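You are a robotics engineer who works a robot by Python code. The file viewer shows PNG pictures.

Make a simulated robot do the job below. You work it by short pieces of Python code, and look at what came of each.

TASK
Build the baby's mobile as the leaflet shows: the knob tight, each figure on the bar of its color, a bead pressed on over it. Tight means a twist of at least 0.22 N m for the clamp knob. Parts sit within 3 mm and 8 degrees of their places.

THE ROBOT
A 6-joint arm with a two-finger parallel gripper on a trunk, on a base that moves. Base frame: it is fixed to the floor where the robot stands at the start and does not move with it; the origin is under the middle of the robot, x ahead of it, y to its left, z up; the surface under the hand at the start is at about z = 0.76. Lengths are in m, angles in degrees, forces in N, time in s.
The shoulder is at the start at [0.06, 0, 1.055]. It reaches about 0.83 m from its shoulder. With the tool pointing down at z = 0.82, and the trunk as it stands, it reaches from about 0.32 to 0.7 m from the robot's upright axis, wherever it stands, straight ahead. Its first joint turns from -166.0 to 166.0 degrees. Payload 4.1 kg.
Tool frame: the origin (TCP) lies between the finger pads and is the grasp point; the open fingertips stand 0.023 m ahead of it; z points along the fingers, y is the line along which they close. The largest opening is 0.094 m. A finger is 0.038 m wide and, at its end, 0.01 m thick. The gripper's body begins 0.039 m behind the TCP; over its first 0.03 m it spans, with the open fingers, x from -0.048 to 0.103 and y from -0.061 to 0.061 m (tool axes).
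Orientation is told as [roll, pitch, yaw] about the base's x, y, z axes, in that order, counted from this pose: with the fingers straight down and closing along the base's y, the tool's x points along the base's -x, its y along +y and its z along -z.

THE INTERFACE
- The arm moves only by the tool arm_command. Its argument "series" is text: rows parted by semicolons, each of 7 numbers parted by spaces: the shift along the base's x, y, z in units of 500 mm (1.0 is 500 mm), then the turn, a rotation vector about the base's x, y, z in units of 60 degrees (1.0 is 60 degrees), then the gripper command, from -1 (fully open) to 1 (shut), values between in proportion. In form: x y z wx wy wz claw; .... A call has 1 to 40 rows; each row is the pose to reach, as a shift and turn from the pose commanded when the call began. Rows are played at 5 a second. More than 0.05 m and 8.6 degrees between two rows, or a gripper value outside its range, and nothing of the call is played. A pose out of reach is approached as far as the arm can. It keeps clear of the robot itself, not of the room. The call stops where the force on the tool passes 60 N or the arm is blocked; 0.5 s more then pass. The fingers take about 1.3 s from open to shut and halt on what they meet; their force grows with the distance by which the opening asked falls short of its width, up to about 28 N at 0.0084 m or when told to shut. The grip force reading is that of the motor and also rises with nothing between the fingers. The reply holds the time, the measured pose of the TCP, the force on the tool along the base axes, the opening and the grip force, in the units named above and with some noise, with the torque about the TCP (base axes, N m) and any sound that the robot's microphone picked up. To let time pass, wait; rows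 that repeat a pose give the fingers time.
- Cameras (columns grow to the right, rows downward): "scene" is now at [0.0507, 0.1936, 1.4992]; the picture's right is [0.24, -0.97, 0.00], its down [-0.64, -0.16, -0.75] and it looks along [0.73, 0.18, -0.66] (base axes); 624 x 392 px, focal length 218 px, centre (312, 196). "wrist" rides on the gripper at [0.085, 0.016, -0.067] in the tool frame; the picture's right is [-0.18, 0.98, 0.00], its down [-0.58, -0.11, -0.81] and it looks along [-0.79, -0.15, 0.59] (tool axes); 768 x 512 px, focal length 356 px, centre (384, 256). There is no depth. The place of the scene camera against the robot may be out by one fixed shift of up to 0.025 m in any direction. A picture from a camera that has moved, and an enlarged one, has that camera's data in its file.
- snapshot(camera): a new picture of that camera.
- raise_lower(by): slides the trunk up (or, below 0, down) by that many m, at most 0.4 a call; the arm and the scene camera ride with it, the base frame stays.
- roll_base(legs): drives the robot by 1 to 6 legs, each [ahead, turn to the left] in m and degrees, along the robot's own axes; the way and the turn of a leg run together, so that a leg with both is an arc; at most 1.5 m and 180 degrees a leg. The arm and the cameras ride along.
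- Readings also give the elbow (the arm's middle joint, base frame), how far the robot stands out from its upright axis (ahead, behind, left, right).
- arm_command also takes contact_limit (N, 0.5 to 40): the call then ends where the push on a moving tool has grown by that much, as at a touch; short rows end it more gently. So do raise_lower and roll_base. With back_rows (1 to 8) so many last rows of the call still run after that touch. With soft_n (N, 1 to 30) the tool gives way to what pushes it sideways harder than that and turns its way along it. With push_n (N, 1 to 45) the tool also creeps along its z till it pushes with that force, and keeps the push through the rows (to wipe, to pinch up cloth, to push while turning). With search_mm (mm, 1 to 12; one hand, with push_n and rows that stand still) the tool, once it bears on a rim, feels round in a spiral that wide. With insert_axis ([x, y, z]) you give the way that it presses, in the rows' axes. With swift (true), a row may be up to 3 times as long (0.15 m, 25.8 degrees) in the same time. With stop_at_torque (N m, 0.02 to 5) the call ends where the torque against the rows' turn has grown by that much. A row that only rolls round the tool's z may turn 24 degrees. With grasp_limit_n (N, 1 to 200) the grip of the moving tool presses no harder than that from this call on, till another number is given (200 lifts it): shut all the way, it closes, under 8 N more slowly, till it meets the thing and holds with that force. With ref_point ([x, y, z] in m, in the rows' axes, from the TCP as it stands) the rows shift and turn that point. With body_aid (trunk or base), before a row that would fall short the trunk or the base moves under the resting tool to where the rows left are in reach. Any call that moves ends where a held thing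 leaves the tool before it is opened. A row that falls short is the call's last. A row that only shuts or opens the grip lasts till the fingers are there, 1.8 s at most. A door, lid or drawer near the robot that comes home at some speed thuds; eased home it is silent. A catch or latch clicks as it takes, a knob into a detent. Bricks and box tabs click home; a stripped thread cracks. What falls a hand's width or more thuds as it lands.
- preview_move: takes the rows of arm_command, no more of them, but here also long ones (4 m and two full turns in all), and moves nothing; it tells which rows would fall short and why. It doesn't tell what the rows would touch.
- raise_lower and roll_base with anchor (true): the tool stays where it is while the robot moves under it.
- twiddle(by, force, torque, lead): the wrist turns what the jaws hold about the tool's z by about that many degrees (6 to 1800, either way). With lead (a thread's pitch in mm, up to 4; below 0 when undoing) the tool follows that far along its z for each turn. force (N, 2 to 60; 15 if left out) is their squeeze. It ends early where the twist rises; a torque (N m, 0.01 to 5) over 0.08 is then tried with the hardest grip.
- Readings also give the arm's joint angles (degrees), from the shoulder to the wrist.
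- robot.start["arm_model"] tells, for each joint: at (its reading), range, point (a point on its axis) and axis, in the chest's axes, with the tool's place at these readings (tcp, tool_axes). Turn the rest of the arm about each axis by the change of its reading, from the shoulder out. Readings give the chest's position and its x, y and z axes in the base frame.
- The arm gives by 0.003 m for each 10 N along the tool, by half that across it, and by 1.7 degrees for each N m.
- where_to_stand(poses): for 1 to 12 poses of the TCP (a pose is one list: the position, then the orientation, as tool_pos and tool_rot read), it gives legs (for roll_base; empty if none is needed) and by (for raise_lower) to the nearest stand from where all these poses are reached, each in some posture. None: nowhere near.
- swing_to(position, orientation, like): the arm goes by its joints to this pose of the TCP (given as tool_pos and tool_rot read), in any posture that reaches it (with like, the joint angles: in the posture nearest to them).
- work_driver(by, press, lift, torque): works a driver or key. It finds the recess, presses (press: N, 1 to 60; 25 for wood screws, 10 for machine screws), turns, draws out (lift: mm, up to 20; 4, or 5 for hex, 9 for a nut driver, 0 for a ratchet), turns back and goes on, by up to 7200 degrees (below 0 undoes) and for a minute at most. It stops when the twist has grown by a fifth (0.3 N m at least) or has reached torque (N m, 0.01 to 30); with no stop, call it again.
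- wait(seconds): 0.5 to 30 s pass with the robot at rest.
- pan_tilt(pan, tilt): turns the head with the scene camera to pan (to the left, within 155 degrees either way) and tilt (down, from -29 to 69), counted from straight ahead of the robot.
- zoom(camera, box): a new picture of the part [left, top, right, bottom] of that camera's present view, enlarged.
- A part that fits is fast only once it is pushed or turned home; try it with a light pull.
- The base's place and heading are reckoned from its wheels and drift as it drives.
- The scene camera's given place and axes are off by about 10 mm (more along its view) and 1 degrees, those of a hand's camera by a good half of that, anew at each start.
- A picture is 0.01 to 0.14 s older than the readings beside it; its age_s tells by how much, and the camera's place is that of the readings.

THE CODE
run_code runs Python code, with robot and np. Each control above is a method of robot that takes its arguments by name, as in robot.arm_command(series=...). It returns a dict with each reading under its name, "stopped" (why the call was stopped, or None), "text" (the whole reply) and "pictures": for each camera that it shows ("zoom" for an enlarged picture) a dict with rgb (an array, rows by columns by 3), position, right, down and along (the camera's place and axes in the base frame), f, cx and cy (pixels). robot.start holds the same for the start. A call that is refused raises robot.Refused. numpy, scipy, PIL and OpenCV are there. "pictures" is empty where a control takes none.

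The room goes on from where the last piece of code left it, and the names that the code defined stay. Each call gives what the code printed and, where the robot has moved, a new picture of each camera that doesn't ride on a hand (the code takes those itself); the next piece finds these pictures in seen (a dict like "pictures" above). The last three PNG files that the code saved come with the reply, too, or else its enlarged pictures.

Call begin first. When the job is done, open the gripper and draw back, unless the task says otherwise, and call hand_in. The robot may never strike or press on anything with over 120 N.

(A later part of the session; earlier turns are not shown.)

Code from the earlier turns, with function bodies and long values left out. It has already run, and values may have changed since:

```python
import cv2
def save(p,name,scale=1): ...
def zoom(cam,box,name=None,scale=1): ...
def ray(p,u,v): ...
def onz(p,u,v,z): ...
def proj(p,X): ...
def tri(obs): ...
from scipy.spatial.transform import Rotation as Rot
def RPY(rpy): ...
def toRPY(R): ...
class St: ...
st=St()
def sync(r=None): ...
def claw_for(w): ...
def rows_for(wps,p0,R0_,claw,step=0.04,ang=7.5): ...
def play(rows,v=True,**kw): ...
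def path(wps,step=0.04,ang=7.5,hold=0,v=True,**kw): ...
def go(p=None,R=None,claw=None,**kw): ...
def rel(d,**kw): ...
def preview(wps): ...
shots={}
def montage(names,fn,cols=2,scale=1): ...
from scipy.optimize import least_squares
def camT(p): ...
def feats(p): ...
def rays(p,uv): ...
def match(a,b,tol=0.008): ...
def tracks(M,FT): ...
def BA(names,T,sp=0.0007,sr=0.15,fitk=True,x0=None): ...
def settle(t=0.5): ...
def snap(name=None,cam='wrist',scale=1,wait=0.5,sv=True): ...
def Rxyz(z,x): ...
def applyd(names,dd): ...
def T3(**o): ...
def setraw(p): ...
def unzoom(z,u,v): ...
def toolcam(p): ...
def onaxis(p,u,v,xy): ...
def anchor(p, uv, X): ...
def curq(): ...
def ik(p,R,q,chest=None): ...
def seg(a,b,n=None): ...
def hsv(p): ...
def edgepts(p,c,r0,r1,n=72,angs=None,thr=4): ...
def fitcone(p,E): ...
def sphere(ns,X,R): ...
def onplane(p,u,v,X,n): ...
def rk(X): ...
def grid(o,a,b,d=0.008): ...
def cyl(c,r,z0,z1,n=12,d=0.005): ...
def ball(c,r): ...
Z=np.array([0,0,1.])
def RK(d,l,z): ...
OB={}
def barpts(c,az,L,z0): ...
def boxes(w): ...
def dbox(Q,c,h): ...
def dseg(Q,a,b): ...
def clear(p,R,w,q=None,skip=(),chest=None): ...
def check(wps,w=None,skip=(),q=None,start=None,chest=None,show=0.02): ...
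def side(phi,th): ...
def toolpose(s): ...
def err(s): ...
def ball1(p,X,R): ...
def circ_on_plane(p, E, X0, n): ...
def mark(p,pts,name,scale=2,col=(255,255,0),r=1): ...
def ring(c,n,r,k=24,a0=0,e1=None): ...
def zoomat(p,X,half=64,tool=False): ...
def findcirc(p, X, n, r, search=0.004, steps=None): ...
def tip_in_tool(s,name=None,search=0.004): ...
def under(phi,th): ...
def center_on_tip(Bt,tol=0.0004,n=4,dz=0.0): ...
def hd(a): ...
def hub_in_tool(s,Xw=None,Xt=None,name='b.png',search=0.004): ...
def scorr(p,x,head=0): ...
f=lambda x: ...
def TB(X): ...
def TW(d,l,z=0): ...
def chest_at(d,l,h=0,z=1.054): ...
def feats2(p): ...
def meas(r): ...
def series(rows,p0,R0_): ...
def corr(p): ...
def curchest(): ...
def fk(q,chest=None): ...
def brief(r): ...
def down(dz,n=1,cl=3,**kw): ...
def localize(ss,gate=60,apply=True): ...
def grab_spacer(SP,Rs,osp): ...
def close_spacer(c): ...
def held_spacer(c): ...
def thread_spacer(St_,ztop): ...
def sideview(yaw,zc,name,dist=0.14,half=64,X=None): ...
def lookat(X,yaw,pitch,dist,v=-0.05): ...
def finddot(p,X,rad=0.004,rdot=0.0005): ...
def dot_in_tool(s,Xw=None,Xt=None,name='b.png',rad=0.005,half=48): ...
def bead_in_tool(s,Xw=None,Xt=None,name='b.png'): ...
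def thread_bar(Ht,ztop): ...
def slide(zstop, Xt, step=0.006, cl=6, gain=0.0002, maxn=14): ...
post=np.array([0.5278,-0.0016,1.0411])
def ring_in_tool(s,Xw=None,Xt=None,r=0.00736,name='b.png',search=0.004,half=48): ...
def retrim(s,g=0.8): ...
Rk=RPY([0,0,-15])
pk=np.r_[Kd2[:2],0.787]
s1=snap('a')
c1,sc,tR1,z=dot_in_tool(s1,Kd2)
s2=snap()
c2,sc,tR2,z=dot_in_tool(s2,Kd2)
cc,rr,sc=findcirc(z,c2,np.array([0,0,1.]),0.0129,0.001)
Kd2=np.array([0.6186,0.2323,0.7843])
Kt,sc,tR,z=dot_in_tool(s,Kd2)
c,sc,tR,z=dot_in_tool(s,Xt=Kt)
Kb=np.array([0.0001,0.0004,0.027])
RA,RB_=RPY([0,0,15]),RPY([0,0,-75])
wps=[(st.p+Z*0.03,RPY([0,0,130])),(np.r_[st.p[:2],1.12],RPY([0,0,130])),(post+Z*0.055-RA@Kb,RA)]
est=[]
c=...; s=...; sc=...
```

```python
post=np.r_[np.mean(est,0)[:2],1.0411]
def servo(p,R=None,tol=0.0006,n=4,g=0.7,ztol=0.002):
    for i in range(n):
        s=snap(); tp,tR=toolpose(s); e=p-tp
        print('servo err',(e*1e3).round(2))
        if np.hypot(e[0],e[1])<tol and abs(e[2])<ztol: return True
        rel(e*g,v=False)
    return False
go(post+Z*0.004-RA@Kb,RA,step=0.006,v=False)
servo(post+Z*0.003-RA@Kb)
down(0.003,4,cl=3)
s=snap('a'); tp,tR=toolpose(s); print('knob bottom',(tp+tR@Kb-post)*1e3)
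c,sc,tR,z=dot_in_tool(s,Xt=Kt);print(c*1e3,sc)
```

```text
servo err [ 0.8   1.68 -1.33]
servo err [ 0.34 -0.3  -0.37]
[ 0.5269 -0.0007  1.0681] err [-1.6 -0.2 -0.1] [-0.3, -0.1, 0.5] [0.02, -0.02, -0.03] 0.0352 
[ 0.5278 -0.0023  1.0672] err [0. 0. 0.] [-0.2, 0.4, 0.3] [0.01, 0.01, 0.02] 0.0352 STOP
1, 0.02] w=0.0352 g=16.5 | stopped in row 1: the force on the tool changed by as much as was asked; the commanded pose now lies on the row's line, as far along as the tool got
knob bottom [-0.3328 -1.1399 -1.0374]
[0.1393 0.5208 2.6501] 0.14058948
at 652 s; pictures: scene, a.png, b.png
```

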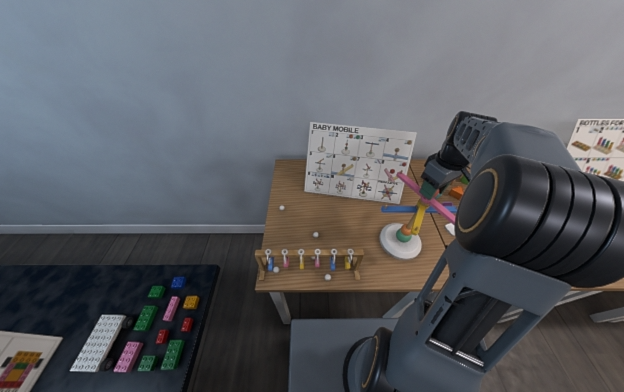

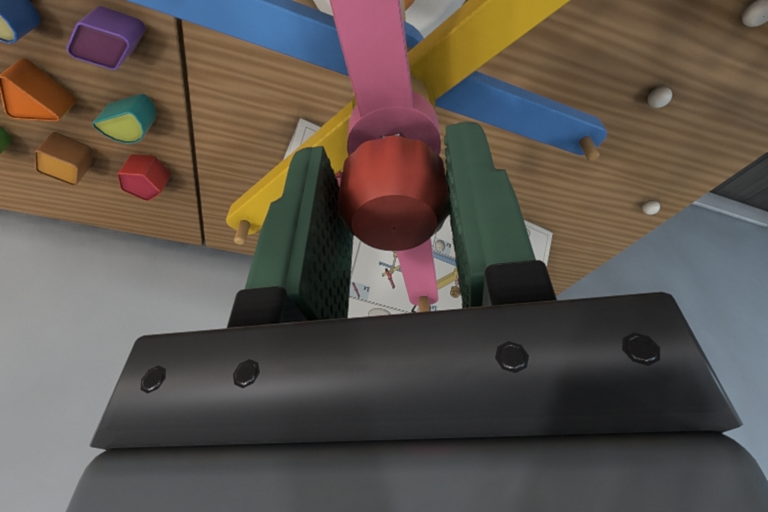

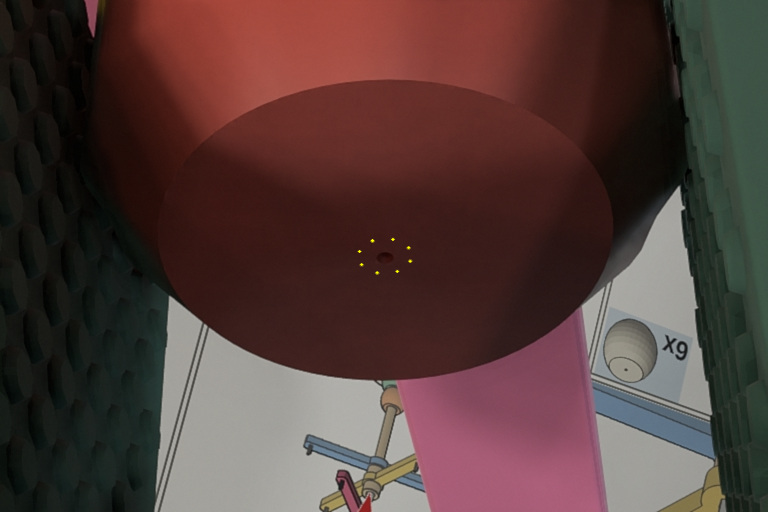

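```python
def hub_arc(s,name='b.png'):
    tp,tR=toolpose(s); X=tR.T@(np.r_[post[:2],1.027]-tp); up=tR.T@Z
    z=toolcam(zoomat(s,X+[0.008,0,0],48,True)); c=proj(z,X); rp=0.017/((X-z['position'])@z['along'])*z['f']
    pts=[]
    for a_ in np.radians(np.r_[np.linspace(-80,-38,12),np.linspace(38,80,12),np.linspace(-25,25,10)]):
        e=np.array([np.cos(a_),np.sin(a_),0]); A_,B_=proj(z,X+e*0.0145),proj(z,X+e*0.0195); v=B_-A_
        E=edgepts(z,A_,0,np.linalg.norm(v),angs=[np.degrees(np.arctan2(v[1],v[0]))],thr=1)
        if len(E): pts.append(E[0])
    Q=np.array([onplane(z,*uv,X,up) for uv in pts])[:,:2]
    x=X[:2]*1e3
    for sc in(0.7,0.2): x=least_squares(lambda x:np.linalg.norm(Q*1e3-x,axis=1)-16.9,x,loss='cauchy',f_scale=sc).x
    c=np.r_[x/1e3,X[2]]; mark(z,ring(c,up,0.0169,48),name,1); return c,tR
c,tR=hub_arc(s); print(tR@(c-Kb)*1e3)
```

```text
[ -0.2602   0.409  -13.0622]
at 652 s; pictures: b.png
```

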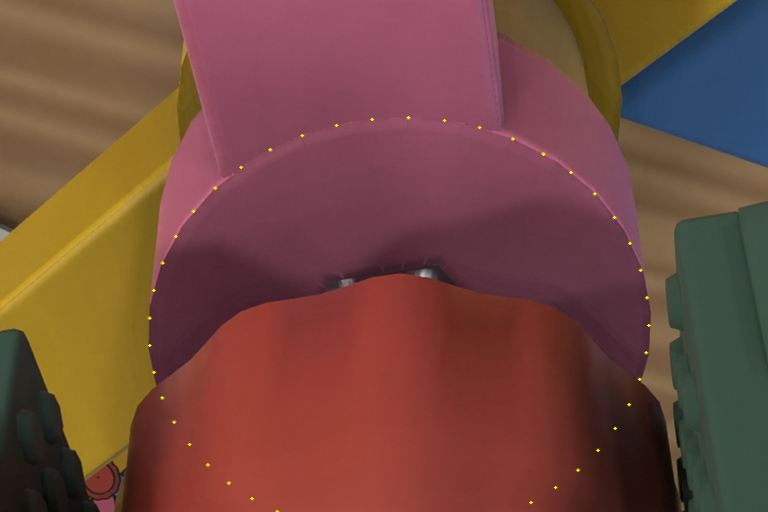

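```python
def turn(deg,stepdeg=8,**kw):
    n=int(np.ceil(abs(deg)/stepdeg)); rows=[(st.p.copy(),Rot.from_euler('z',deg*(i+1)/n,degrees=True).as_matrix()@st.R,st.claw) for i in range(n)]
    return play(rows,**kw)
rel([-0.0002,0.0004,0],v=False)
play([(st.p.copy(),st.R,st.claw)]*6,push_n=5)
turn(60,push_n=5)
for i in range(3): turn(-85,push_n=5); print(st.last['joint angles'][-1])
s=snap('a'); tp,tR=toolpose(s); print('knob bottom',(tp+tR@Kb-post)*1e3)
c,sc,tR,z=dot_in_tool(s,Xt=Kt);print(c*1e3,sc)
```

```text
t=653.5 pos=[ 0.5272 -0.0013  1.0592] rot=[-0.1  0.  14.9] F=[-0.8, -4.0, 5.5] T=[-0.01, 0.04, 0.0] w=0.0352 g=16.9 | mean force: [-0.48, -1.04, 0.61]
t=655.7 pos=[ 0.5266 -0.0004  1.0554] rot=[-0.1  0.2 74.8] F=[0.2, -0.4, 1.8] T=[0.02, 0.0, -0.19] w=0.0349 g=16.7
t=658.4 pos=[ 0.5286 -0.0013  1.0546] rot=[-0.2 -0.1 -9.6] F=[2.4, -3.4, 5.3] T=[0.07, 0.04, 0.04] w=0.0351 g=16.6
-30.1
t=661.2 pos=[ 0.5268 -0.0027  1.0548] rot=[  0.1  -0.2 -94.7] F=[-1.1, -5.0, 4.9] T=[-0.01, 0.06, 0.04] w=0.0351 g=16.8
54.8
t=663.8 pos=[ 0.5256 -0.002   1.0553] rot=[   0.     0.  -179.5] F=[-2.3, -2.8, 4.8] T=[0.02, 0.01, 0.02] w=0.035 g=16.8
139.6
knob bottom [ -1.3566  -0.6873 -13.6891]
[-3.5792 -0.2253  2.6542] 0.44638515
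at 664 s; pictures: scene, a.png, b.png
```

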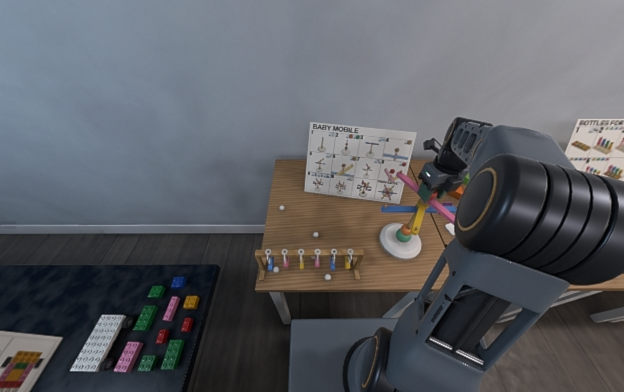

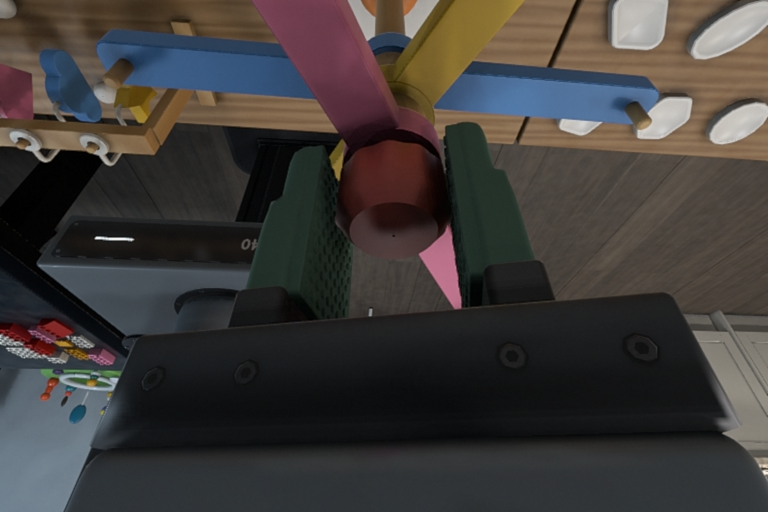

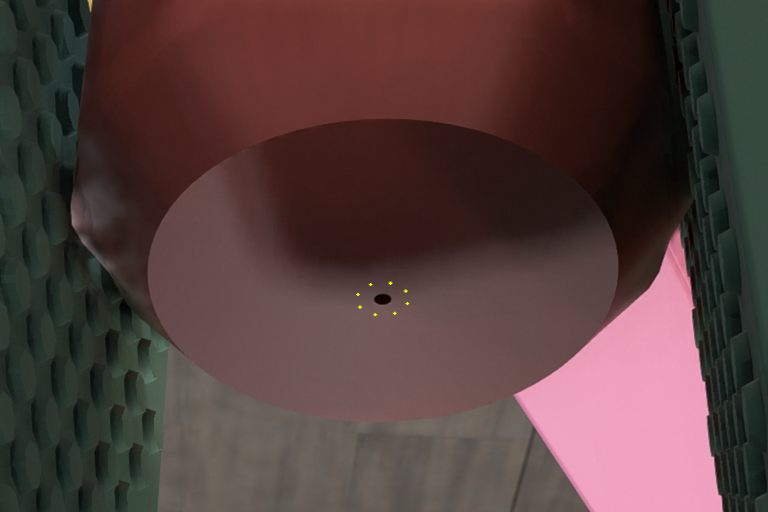

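```python
go(claw=claw_for(0.05),hold=2)
rel(Z*0.05,step=0.012)
OB['knobM']=cyl(post,0.018,1.027,1.056)
p_,R_=lookat(np.r_[post[:2],1.03],-45,-25,0.22); print(p_)
wps=[(st.p+Z*0.03,RPY([0,0,-120]),-1),(np.r_[p_[:2],1.13],RPY([0,0,-45])),(p_,R_)]
check(wps,w=0.094,show=0.03); path(wps)
s=snap('sv2'); z=zoomat(s,np.r_[post[:2],1.025],56); shots['svz2']=z
pts=[]
for zz in(1.027,): pts+=ring(np.r_[post[:2],zz],Z,0.017)
pts+=[np.r_[post[:2],zz] for zz in(1.0513,1.056)]
mark(z,pts,'b.png',1.5)
```

```text
t=665.9 pos=[ 0.5271 -0.001   1.0554] rot=[   0.    -0.1 -179.6] F=[0.0, -0.7, 0.1] T=[0.0, -0.02, -0.01] w=0.0497 g=0.0 | mean force: [-0.15, 0.05, -0.12]
t=667.3 pos=[0.5279 0.0013 1.104 ] rot=[   0.    -0.1 -179.6] F=[0.3, 0.5, 1.5] T=[-0.02, 0.01, -0.01] w=0.0497 g=0.1
[0.4643 0.0894 1.058 ]
[ 0.526 -0.002  1.135] q [26. 13. 89.  0. 77. 80.] err 0.0000 jump 5 {}
[0.464 0.089 1.13 ] q [ 21.  -5. 112.   0.  73.  10.] err 0.0001 jump 4 {}
[0.464 0.089 1.058] q [ 19. -14. 136.  -9.  34.  19.] err 0.0000 jump 6 {'yellowM': (30, 'tip-')}
t=672.1 pos=[0.4639 0.0921 1.0547] rot=[ -0.3 -24.9 -45.3] F=[0.3, 0.8, 0.1] T=[0.0, 0.02, 0.02] w=0.0936 g=0.0
at 673 s; pictures: scene, sv2.png, b.png
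```

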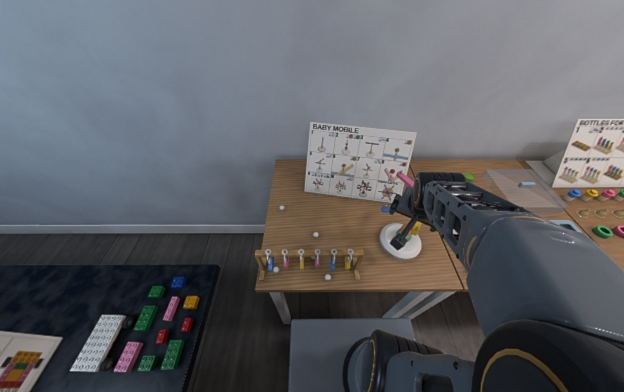

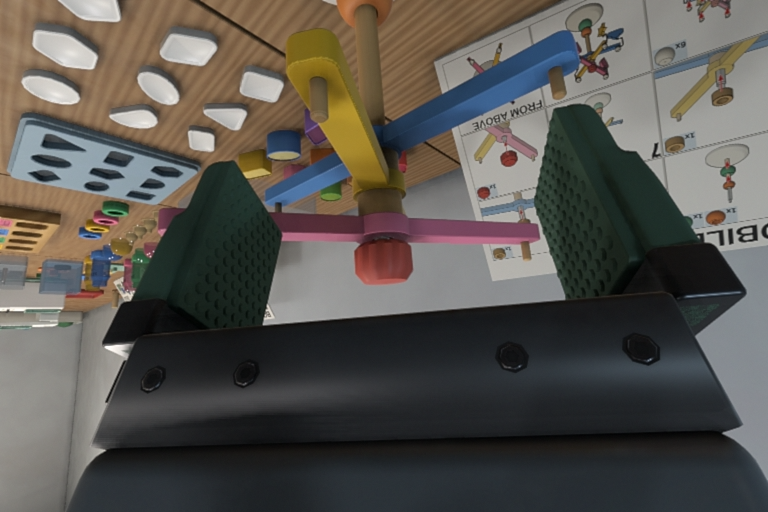

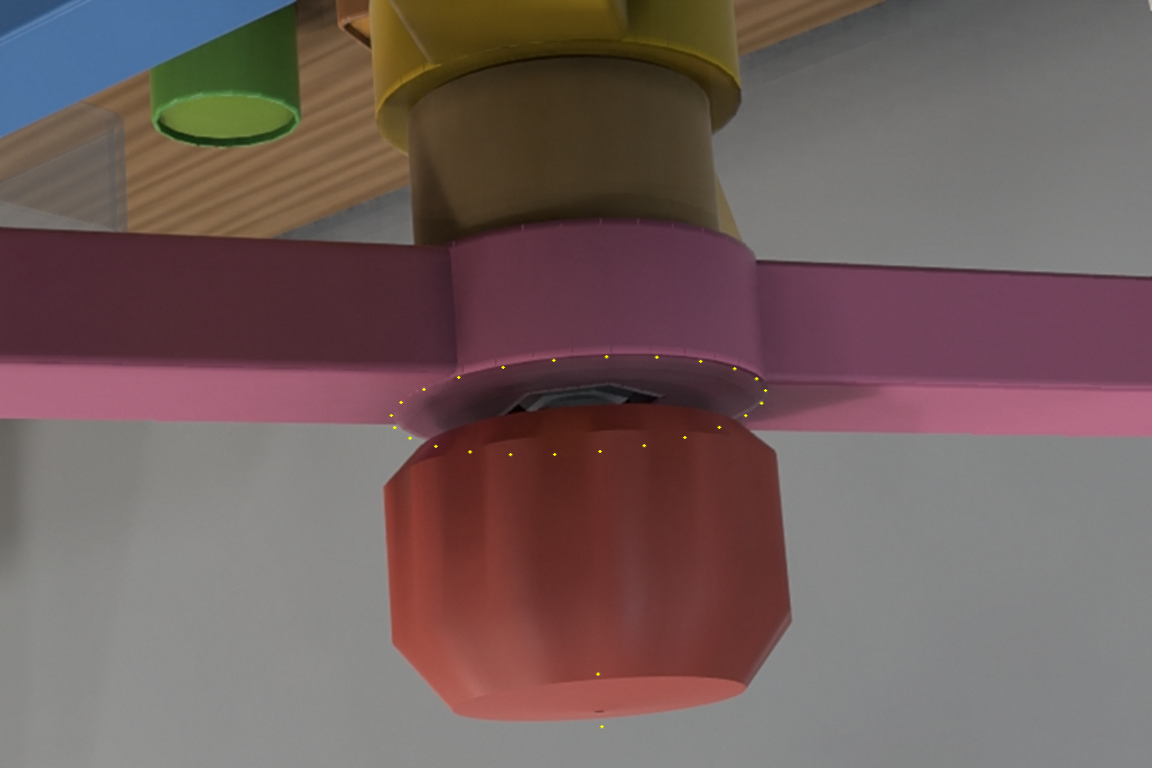

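```python
path([(st.p+Z*0.08,RPY([0,0,-45])),(TW(0.50,0.20,1.17),RPY([0,35,-45]))]); s=snap('top1'); retrim(s,0.7)
ZB=dict(blue=0.9595,yellow=0.9875,pink=1.0153)
def pinsnom(head0=75):
    out={}
    for n,a_ in(('blue',0),('yellow',60),('pink',120)):
        for k in(0,180): out[n,k]=np.r_[(post+hd(head0+a_+k)*0.111)[:2],ZB[n]+0.0235]
    return out
mark(s,list(pinsnom().values())+[np.r_[post[:2],1.0546]],'a.png',2,col=(0,255,255),r=2)
RA,RB_=RPY([0,0,0]),RPY([0,0,-90]); Kd3=np.r_[post[:2],1.0546]
go(Kd3+Z*0.05,RB_,claw=claw_for(0.05)); go(Kd3+Z*0.02,step=0.01,v=False)
s1=snap();c1,sc,tR1,z=dot_in_tool(s1,Kd3);print(c1*1e3,sc,toolpose(s1)[0]+tR1@c1)
go(R=RA,v=False); s2=snap();c2,sc,tR2,z=dot_in_tool(s2,Kd3);print(c2*1e3,sc,toolpose(s2)[0]+tR2@c2)
```

```text
t=674.9 pos=[0.5319 0.0695 1.1663] rot=[ -0.1  33.4 -45.2] F=[-0.7, 0.1, -0.2] T=[-0.02, 0.0, 0.03] w=0.0936 g=0.1 | out of reach, approached as far as the arm can: row 9 (row 9: joint 5 at its end (1 is at the shoulder); short by 0.005 m and 2.0 degrees)
t=677.4 pos=[ 0.5264 -0.0034  1.1044] rot=[  0.   -0.1 -90. ] F=[0.0, 0.0, 0.2] T=[0.02, 0.04, 0.02] w=0.0497 g=0.1
[-0.8528  0.8208 16.8071] 0.5838418 [ 0.5281 -0.0023  1.0546]
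[ 0.5916  1.3387 16.691 ] 0.4802897 [ 0.5267 -0.0014  1.0546]
at 682 s; pictures: scene, top1.png, a.png, b.png
```

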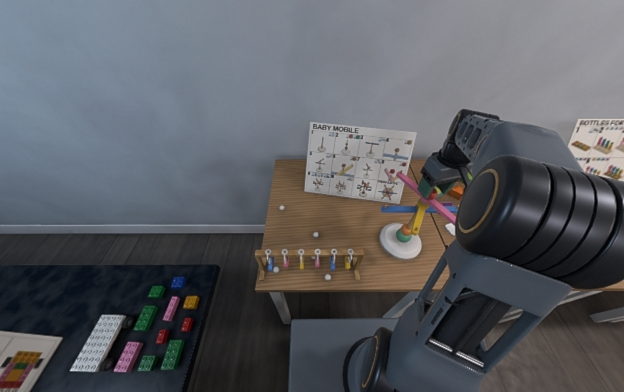

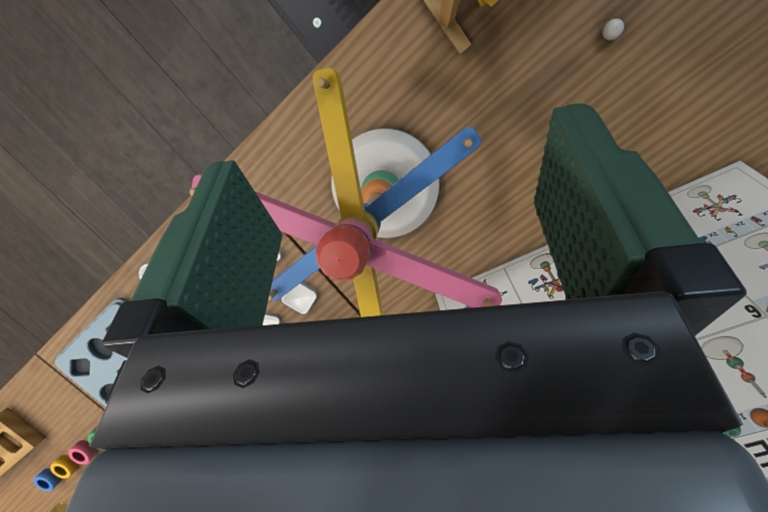

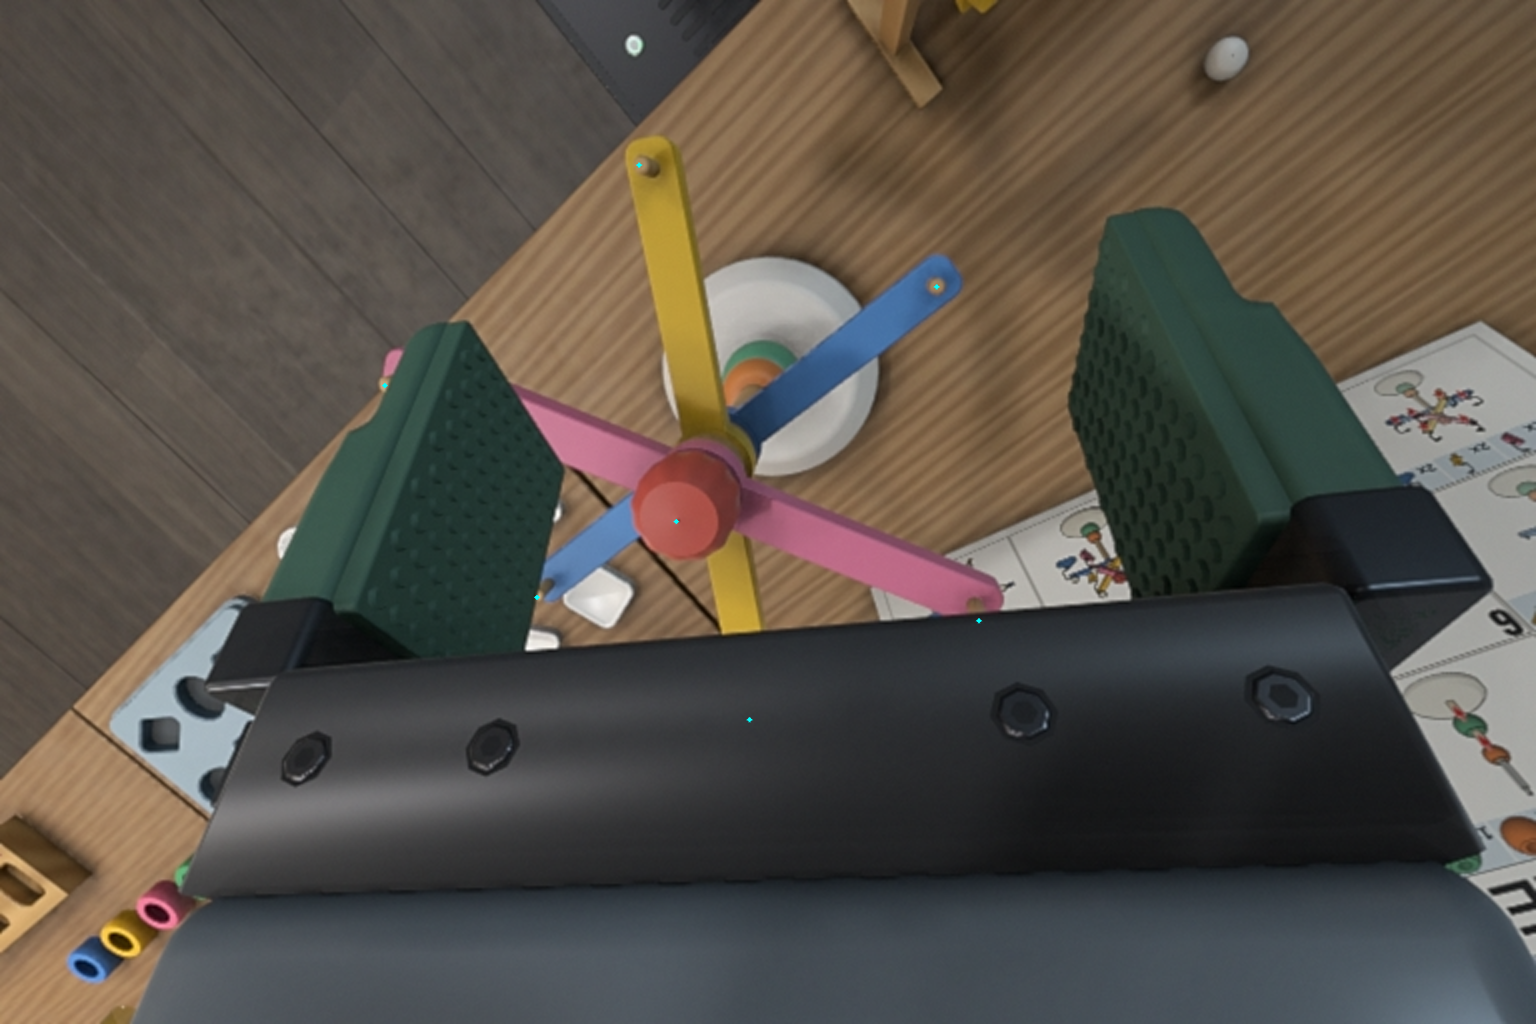

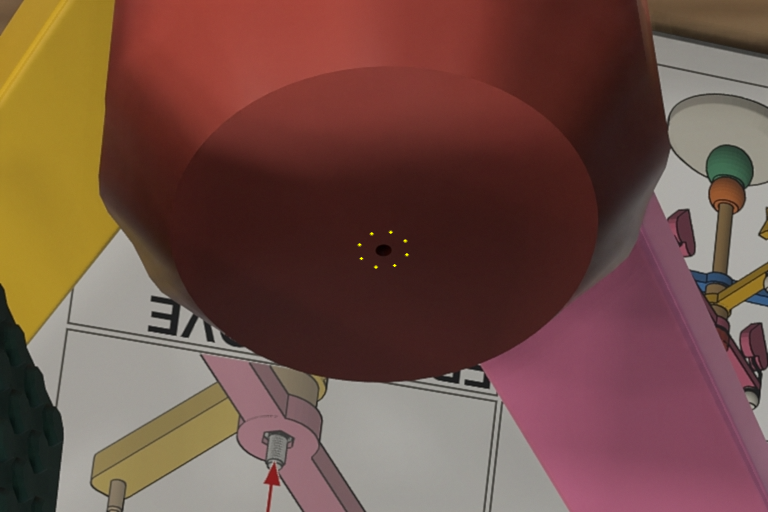

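```python
post=np.array([0.5278,-0.0014,1.0411])
pt=np.r_[post[:2],1.0568]
go(pt,RPY([0,0,-40]),claw=claw_for(0.045),step=0.006,v=False)
servo(pt,tol=0.0006,ztol=0.001)
s=snap();c,sc,tR,z=dot_in_tool(s,Kd3);print(c*1e3,sc)
r=robot.twiddle(by=360,force=15,lead=1.25); st.last=r; sync(r); print(r['text'])
st.claw=claw_for(r['width'])
s=snap('a');c,sc,tR,z=dot_in_tool(s,Kd3-Z*0.00125);print(c*1e3,sc)
```

```text
servo err [1.98 1.3  3.68]
servo err [-0.77 -0.07  0.83]
servo err [ 0.56 -0.51 -0.64]
servo err [-0.53 -0.22 -0.52]
[ 0.1781 -0.8146  2.7134] 0.2512524
time_s: 715.2
tool_pos: [0.5218, -0.011, 1.0543]
tool_rot: [0.0, -0.5, -40.9]
contact_force: [0.0, -0.3, 0.0]
mean force: [0.16, 0.11, 0.0]
wrist_torque: [0.0, -0.03, -0.02]
width: 0.0537
grip_force: 0.0
joint angles: [26.0, 16.5, 0.0, 98.7, 0.1, 64.3, 0.1]
elbow: [0.2781, 0.2, 1.3441]
trunk travel left (down, up): [-0.484, 0.106]
robot x, y, heading: [0.1253, 0.2923, -14.8]
stands out: [0.51, 0.259, 0.276, 0.268]
chest position: [0.128, 0.2954, 1.0548]
chest axes: [[0.9673, -0.2538, 0.0], [0.2538, 0.9673, 0.0], [0.0, 0.0, 1.0]]
head pan, tilt: [-0.1, 50.0]
fingers rolled: 360.0
strokes: 4
[-0.8804  0.4289  1.4205] 0.22920895
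at 716 s; pictures: scene, a.png, b.png
```

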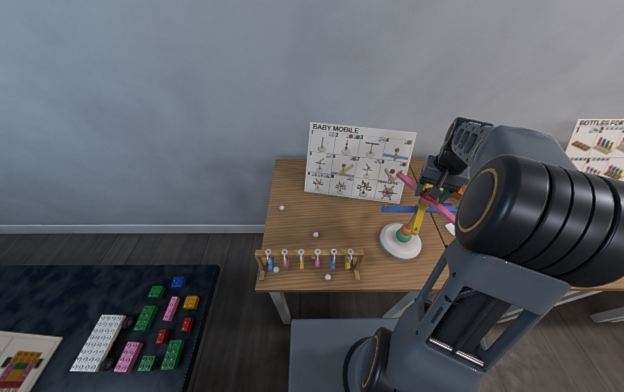

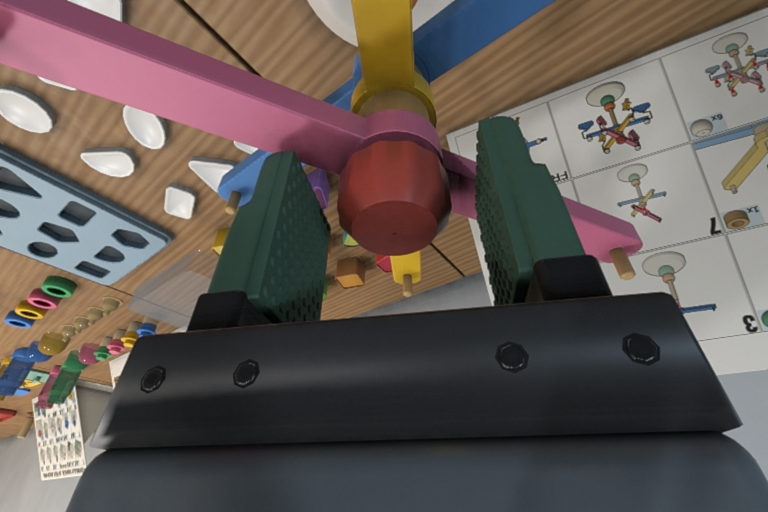

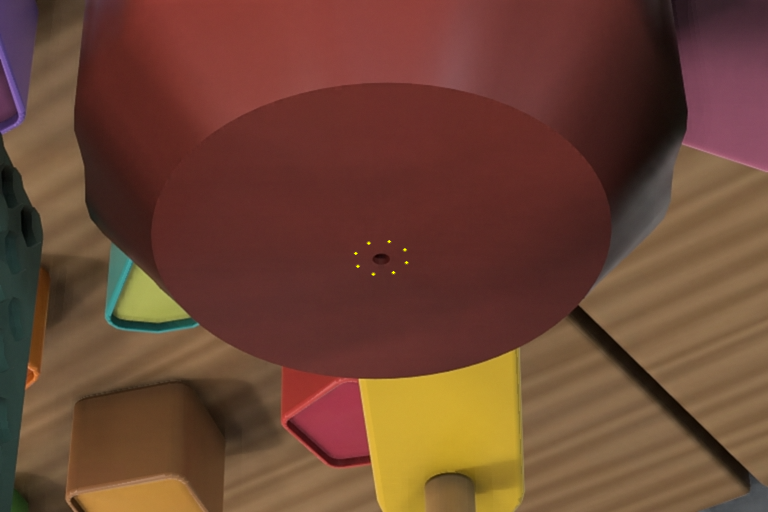

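```python
go(np.r_[post[:2],1.056],RPY([0,0,-40]),v=False); servo(np.r_[post[:2],1.056],tol=0.0007,ztol=0.001,n=3)
r=robot.twiddle(by=1080,force=15,lead=1.25,torque=0.3); st.last=r; sync(r); print(r['text'])
st.claw=claw_for(r['width'])
s=snap('a');c,sc,tR,z=dot_in_tool(s,np.r_[post[:2],1.0513]);print(c*1e3,sc)
```

```text
servo err [ 0.83 -0.07 -0.62]
servo err [-1.56  0.13 -0.05]
servo err [ 0.5  -0.6  -0.37]
time_s: 783.6
tool_pos: [0.5226, -0.0116, 1.0515]
tool_rot: [0.1, -0.3, -173.0]
contact_force: [-0.1, 0.5, 0.3]
mean force: [0.33, -0.1, -0.03]
wrist_torque: [-0.01, -0.01, 0.0]
width: 0.053
grip_force: 0.1
joint angles: [25.8, 17.1, 0.0, 98.6, -0.3, 64.3, 132.6]
elbow: [0.2802, 0.1971, 1.3428]
trunk travel left (down, up): [-0.484, 0.106]
robot x, y, heading: [0.1253, 0.2923, -14.8]
stands out: [0.575, 0.259, 0.276, 0.268]
chest position: [0.128, 0.2954, 1.0548]
chest axes: [[0.9673, -0.2537, 0.0], [0.2537, 0.9673, 0.0], [0.0, 0.0, 1.0]]
head pan, tilt: [-0.1, 50.0]
fingers rolled: 852.0
strokes: 7
[ 0.6417  0.6954 -0.3746] 0.6104183
at 784 s; pictures: scene, a.png, b.png
```

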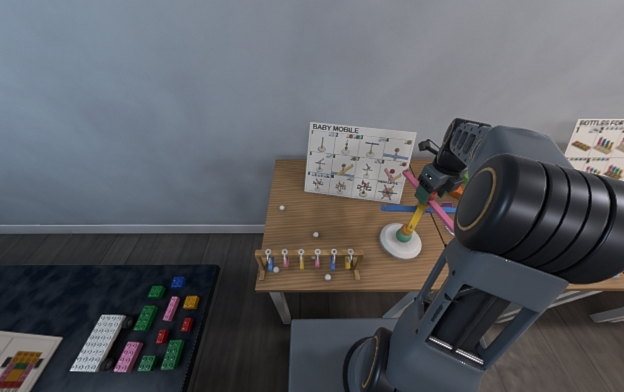

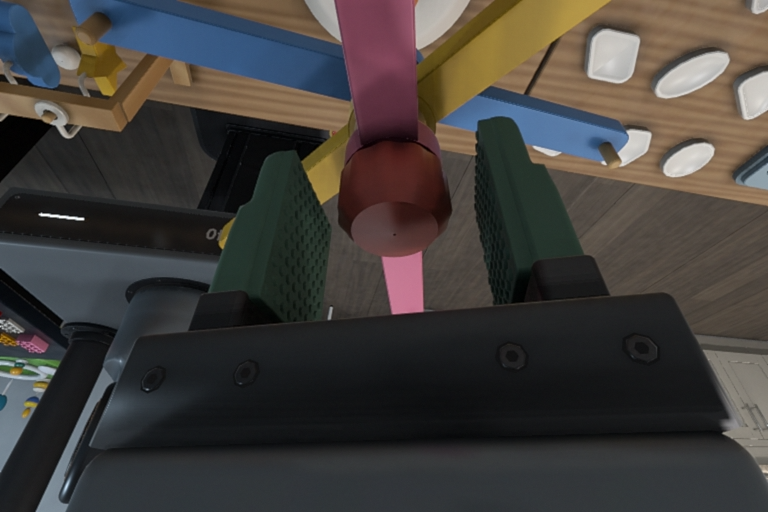

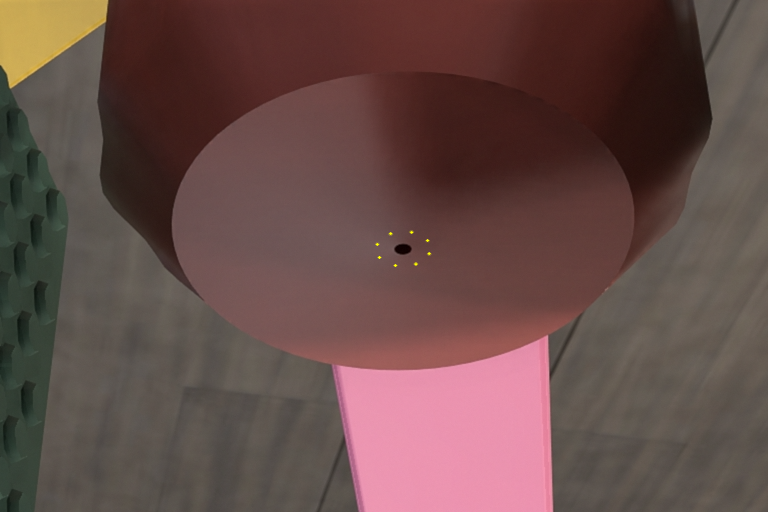

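```python
print({k:v for k,v in r.items() if k not in('text','pictures')})
def barheads(s,guess,names=('blue','yellow','pink')):
    # heading of each bar from the colour mask on its top plane
    H=hsv(s); out={}
    for n,a_,hue in(('blue',0,152),('yellow',60,34),('pink',120,238)):
        if n not in names: continue
        m=((np.abs((H[...,0]-hue+128)%256-128)<9)&(H[...,1]>(150 if n=='yellow' else 70))).astype(np.float32); best=[]
        for h in np.arange(guess-15,guess+15,0.2):
            e=hd(h+a_);nn=hd(h+a_+90); sc=0
            X=np.array([np.r_[post[:2],ZB[n]+0.011]+e*t+nn*u for t in np.r_[np.arange(-0.1,-0.04,0.004),np.arange(0.04,0.1,0.004)] for u in(-0.008,-0.006,-0.003,0,0.003,0.006,0.008)])
            d=X-s['position'];zz=d@s['along'];u=384+s['f']*(d@s['right'])/zz-0.5;v=256+s['f']*(d@s['down'])/zz-0.5
            best.append((cv2.remap(m,u[None].astype(np.float32),v[None].astype(np.float32),cv2.INTER_LINEAR).sum(),h))
        b=np.array(best); out[n]=round(b[b[:,0]>0.98*b[:,0].max(),1].mean(),1)
    return out
print(barheads(s,70),barheads(shots['top1'],75))
```

```text
{'stopped': None, 'time_s': 783.6, 'tool_pos': [0.5226, -0.0116, 1.0515], 'tool_rot': [0.1, -0.3, -173.0], 'contact_force': [-0.1, 0.5, 0.3], 'mean force': [0.33, -0.1, -0.03], 'wrist_torque': [-0.01, -0.01, 0.0], 'width': 0.053, 'grip_force': 0.1, 'joint angles': [25.8, 17.1, 0.0, 98.6, -0.3, 64.3, 132.6], 'elbow': [0.2802, 0.1971, 1.3428], 'trunk travel left (down, up)': [-0.484, 0.106], 'robot x, y, heading': [0.1253, 0.2923, -14.8], 'stands out': [0.575, 0.259, 0.276, 0.268], 'chest position': [0.128, 0.2954, 1.0548], 'chest axes': [[0.9673, -0.2537, 0.0], [0.2537, 0.9673, 0.0], [0.0, 0.0, 1.0]], 'head pan, tilt': [-0.1, 50.0], 'fingers rolled': 852.0, 'strokes': 7}
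{'blue': np.float64(71.8), 'yellow': np.float64(68.0), 'pink': np.float64(63.6)} {'blue': np.float64(74.8), 'yellow': np.float64(73.6), 'pink': np.float64(76.3)}
at 784 s; pictures: none, as the robot has not moved
```

```python
rel(Z*0.05,step=0.012)
path([(st.p+Z*0.05,RPY([0,0,-110]),-1),(TW(0.49,0.17,1.20),RPY([0,25,-45]))]); s=snap('top2'); retrim(s,0.7)
z=zoomat(s,np.r_[post[:2],1.0],128); shots['top2z']=z
mark(z,list(pinsnom().values())+[np.r_[post[:2],1.0513]],'a.png',2,col=(0,255,255),r=2)
```

```text
t=785.6 pos=[ 0.5275 -0.0015  1.1038] rot=[   0.1   -0.3 -172.3] F=[-1.4, 0.4, -0.7] T=[-0.02, 0.01, -0.04] w=0.053 g=0.0
t=789.8 pos=[0.5143 0.0395 1.2003] rot=[ -0.1  25.2 -45.1] F=[0.8, 0.5, 0.4] T=[0.0, 0.01, 0.0] w=0.0939 g=0.1
at 790 s; pictures: scene, top2.png, a.png
```

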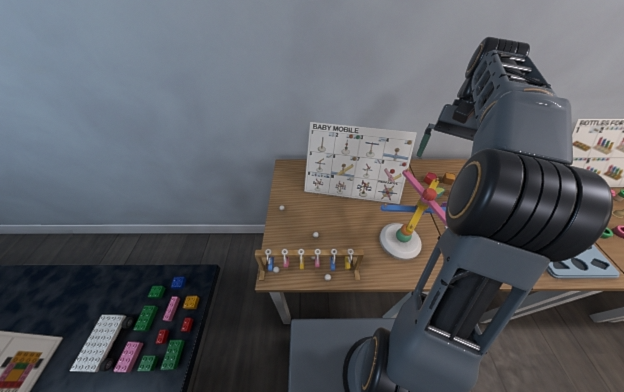

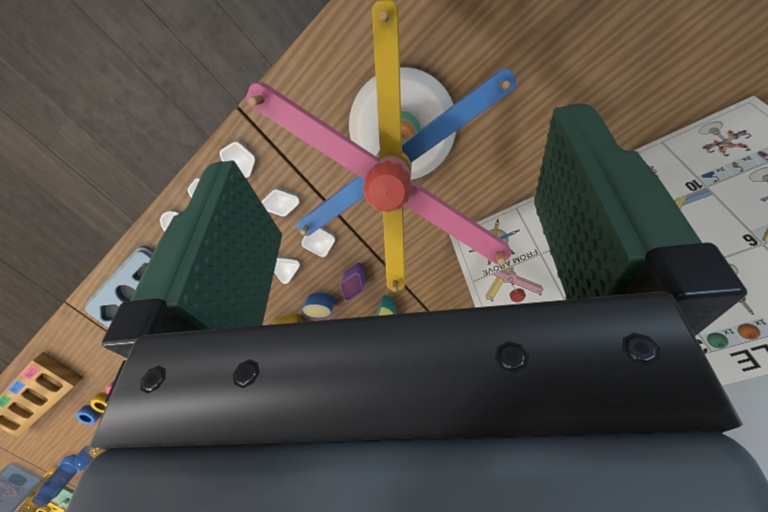

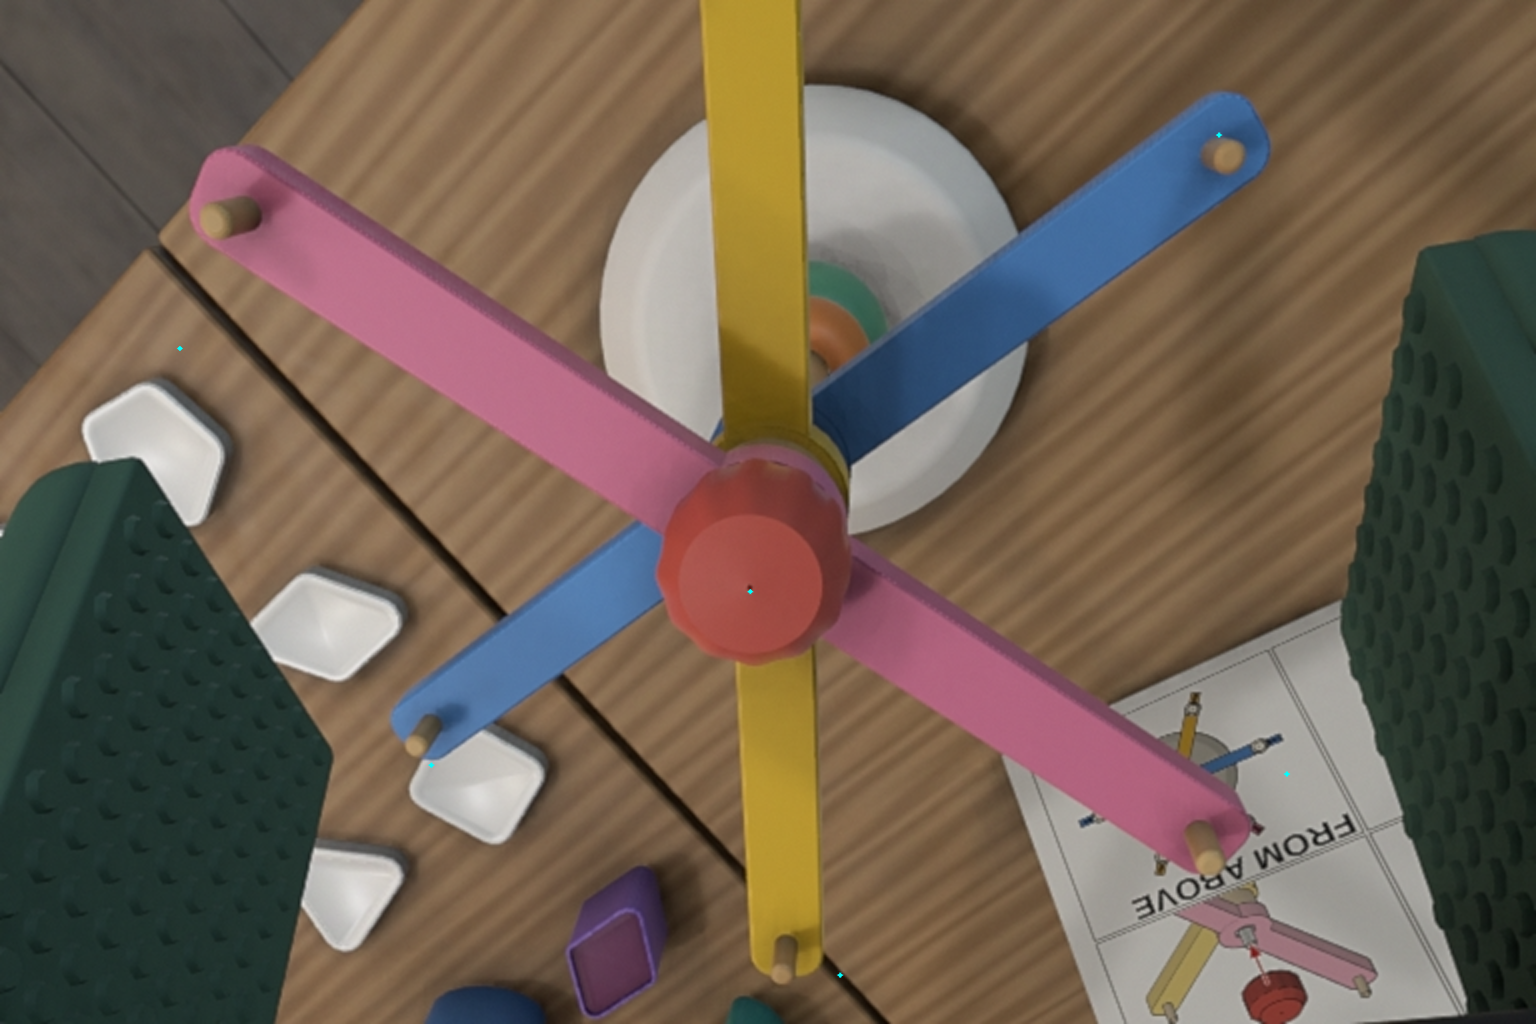

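```python
z=shots['top2z']; s=shots['top2']
for n,a_,A_,B_ in(('blue',0,(z,1226/2,157/2),(z,420/2,744/2)),('yellow',60,(s,384.5,16),(z,783/2,971/2)),('pink',120,(z,216/2,220/2),(z,1210/2,862/2))):
    A_,B_=onz(*A_,ZB[n]+0.0235),onz(*B_,ZB[n]+0.0235); d=A_-B_
    print(n,(np.degrees(np.arctan2(d[1],d[0]))-a_)%180,np.linalg.norm(d)/2,(A_+B_)/2)
```

```text
blue 72.38254523998518 0.10967618230774313 [ 0.5271 -0.0007  0.983 ]
yellow 67.81895943815039 0.10976817682814988 [ 0.5275 -0.0008  1.011 ]
pink 62.75432576070489 0.11032016443778056 [ 0.5272 -0.0012  1.0388]
at 790 s; pictures: none, as the robot has not moved
```

```python
def knob_angle(s,zrim=1.044,name=None):
    # phase of the 12 flutes, from the outline seen from above
    X=np.r_[post[:2],zrim]; z=zoomat(s,X,43); lab=cv2.cvtColor(z['rgb'],cv2.COLOR_RGB2LAB)
    if name: save(z,name)
    return z
shots['kn0']=knob_angle(shots['top2'])
def setbars(hb,hy,hp):
    OB['blueM']=barpts(post,hb,0.11,ZB['blue']);OB['yellowM']=barpts(post,hy+60,0.11,ZB['yellow']);OB['pinkM']=barpts(post,hp+120,0.11,ZB['pink'])
setbars(72.4,67.8,62.75)
post=np.array([0.5275,-0.0012,1.0411])
h=2.75; Rg=RPY([0,0,h]); pg=np.r_[post[:2],1.0395]+hd(h)*0.047
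wps=[(pg+Z*0.08,Rg,claw_for(0.035))]
check(wps+[(pg,Rg)],w=0.035); path(wps)
go(pg+Z*0.018,step=0.01); s=snap('a'); c,sc,tR,z=dot_in_tool(s,np.r_[post[:2],1.0508]); print(c*1e3,sc,err(s))
```

```text
[0.574 0.001 1.12 ] q [ 22.  21.  82.   0.  77. -39.] err 0.0000 jump 4 {}
[0.574 0.001 1.04 ] q [ 22.  24.  91.   0.  65. -39.] err 0.0000 jump 2 {'pinkM': (9, 'tip-'), 'knobM': (14, 'fin-'), 'yellowM': (17, 'tip-'), 'spM2': (18, 'tip-')}
t=792.4 pos=[ 0.5741 -0.0004  1.1187] rot=[0.2 0.  2.9] F=[0.0, 0.3, -0.1] T=[-0.01, 0.02, 0.03] w=0.0373 g=0.0
t=794.2 pos=[0.5753 0.0002 1.0583] rot=[ 0.2 -0.2  2.8] F=[1.4, 0.7, -0.8] T=[-0.02, -0.02, 0.02] w=0.0347 g=0.0
[47.9988  1.144   6.9065] 0.88301516 [ 0.83 -0.41  0.33  0.18 -0.14 -0.  ]
at 795 s; pictures: scene, a.png, b.png
```

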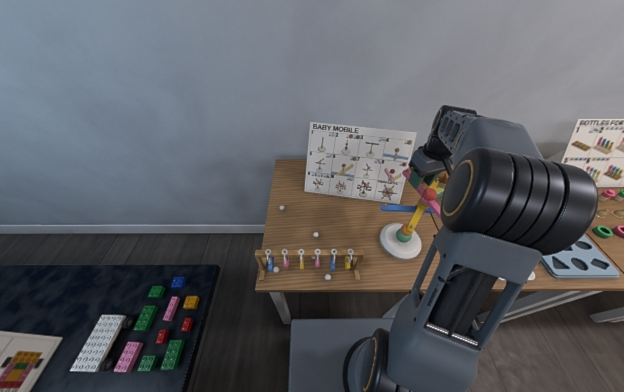

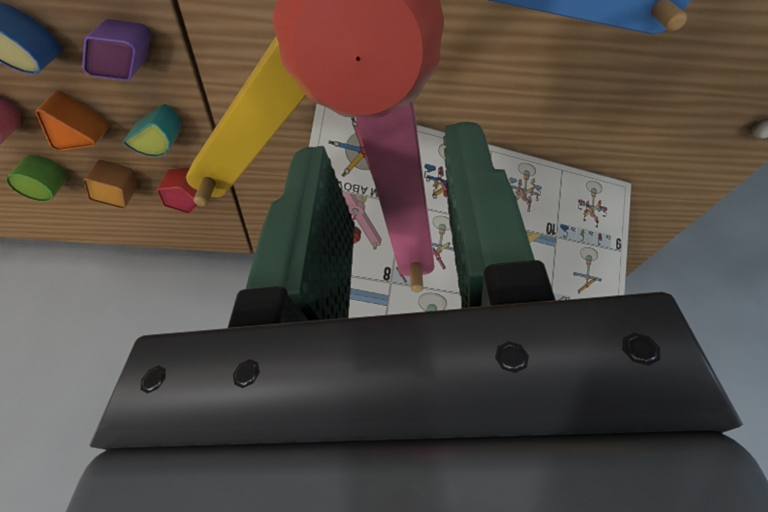

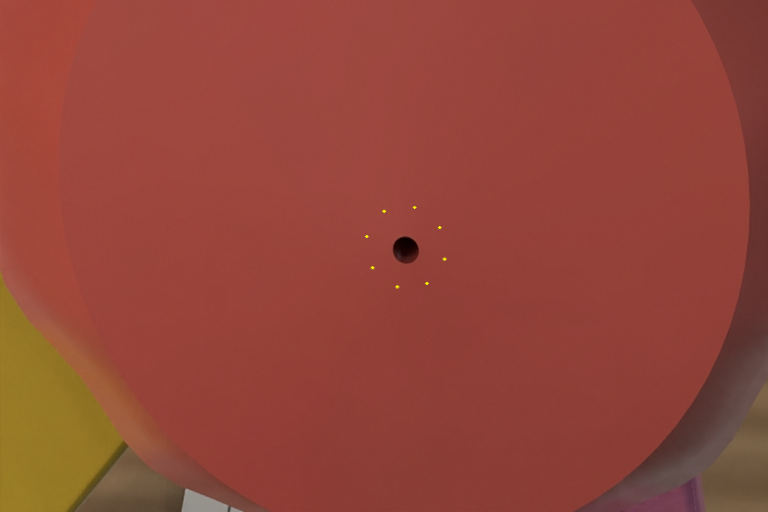

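```python
go(pg+[-0.0005,0.0,0],step=0.006,v=False)
s=snap(); c,sc,tR,z=dot_in_tool(s,np.r_[post[:2],1.0508]); print(c*1e3,sc,err(s))
if abs(c[1]-0.0004)>0.0006: rel(tR@[0,(c[1]-0.0004)*0.8,0],v=False)
go(claw=claw_for(0.025),hold=1,v=False); go(claw=1,grasp_limit_n=200,hold=3)
s0_=snap('t0')
def tpost(r):
    p,R=meas(r); F=st.TR@np.array(r.get('mean force',r['contact_force'])); return r['wrist_torque'][2]+np.cross(p-post,F)[2]
def orbit(deg,**kw):
    Q=Rot.from_euler('z',deg,degrees=True).as_matrix(); c=np.r_[post[:2],st.p[2]]
    r=go(c+Q@(st.p-c),Q@st.R,hold=2,v=False,**kw); print('yaw',toRPY(meas(r)[1]).round(1),'F',r.get('mean force'),'T',r['wrist_torque'],'Tpost %.2f'%tpost(r),r['stopped'] or '')
    return r
for i in range(2):
    r=orbit(3)
    if abs(tpost(r))>0.5 or np.linalg.norm(r['contact_force'])>10: break
s=snap('t1'); montage(['t0','t1'],'m1.png')
```

```text
[ 47.5624   0.813  -11.4517] 0.7261107 [ 1.08 -0.43  0.02  0.16 -0.2  -0.06]
t=799.0 pos=[0.5756 0.0012 1.039 ] rot=[ 0.1 -0.3  2.9] F=[-0.3, 0.5, -0.2] T=[0.03, -0.01, 0.07] w=0.0171 g=27.9 | mean force: [0.15, 0.63, -0.09]
yaw [ 0.1 -0.1  5.4] F [-0.7, 1.47, 0.25] T [0.01, -0.04, -0.19] Tpost -0.12 
yaw [ 0.2 -0.1  8.4] F [-0.12, 1.01, -0.14] T [-0.03, 0.01, -0.08] Tpost -0.03
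at 802 s; pictures: scene, t0.png, t1.png, m1.png
```

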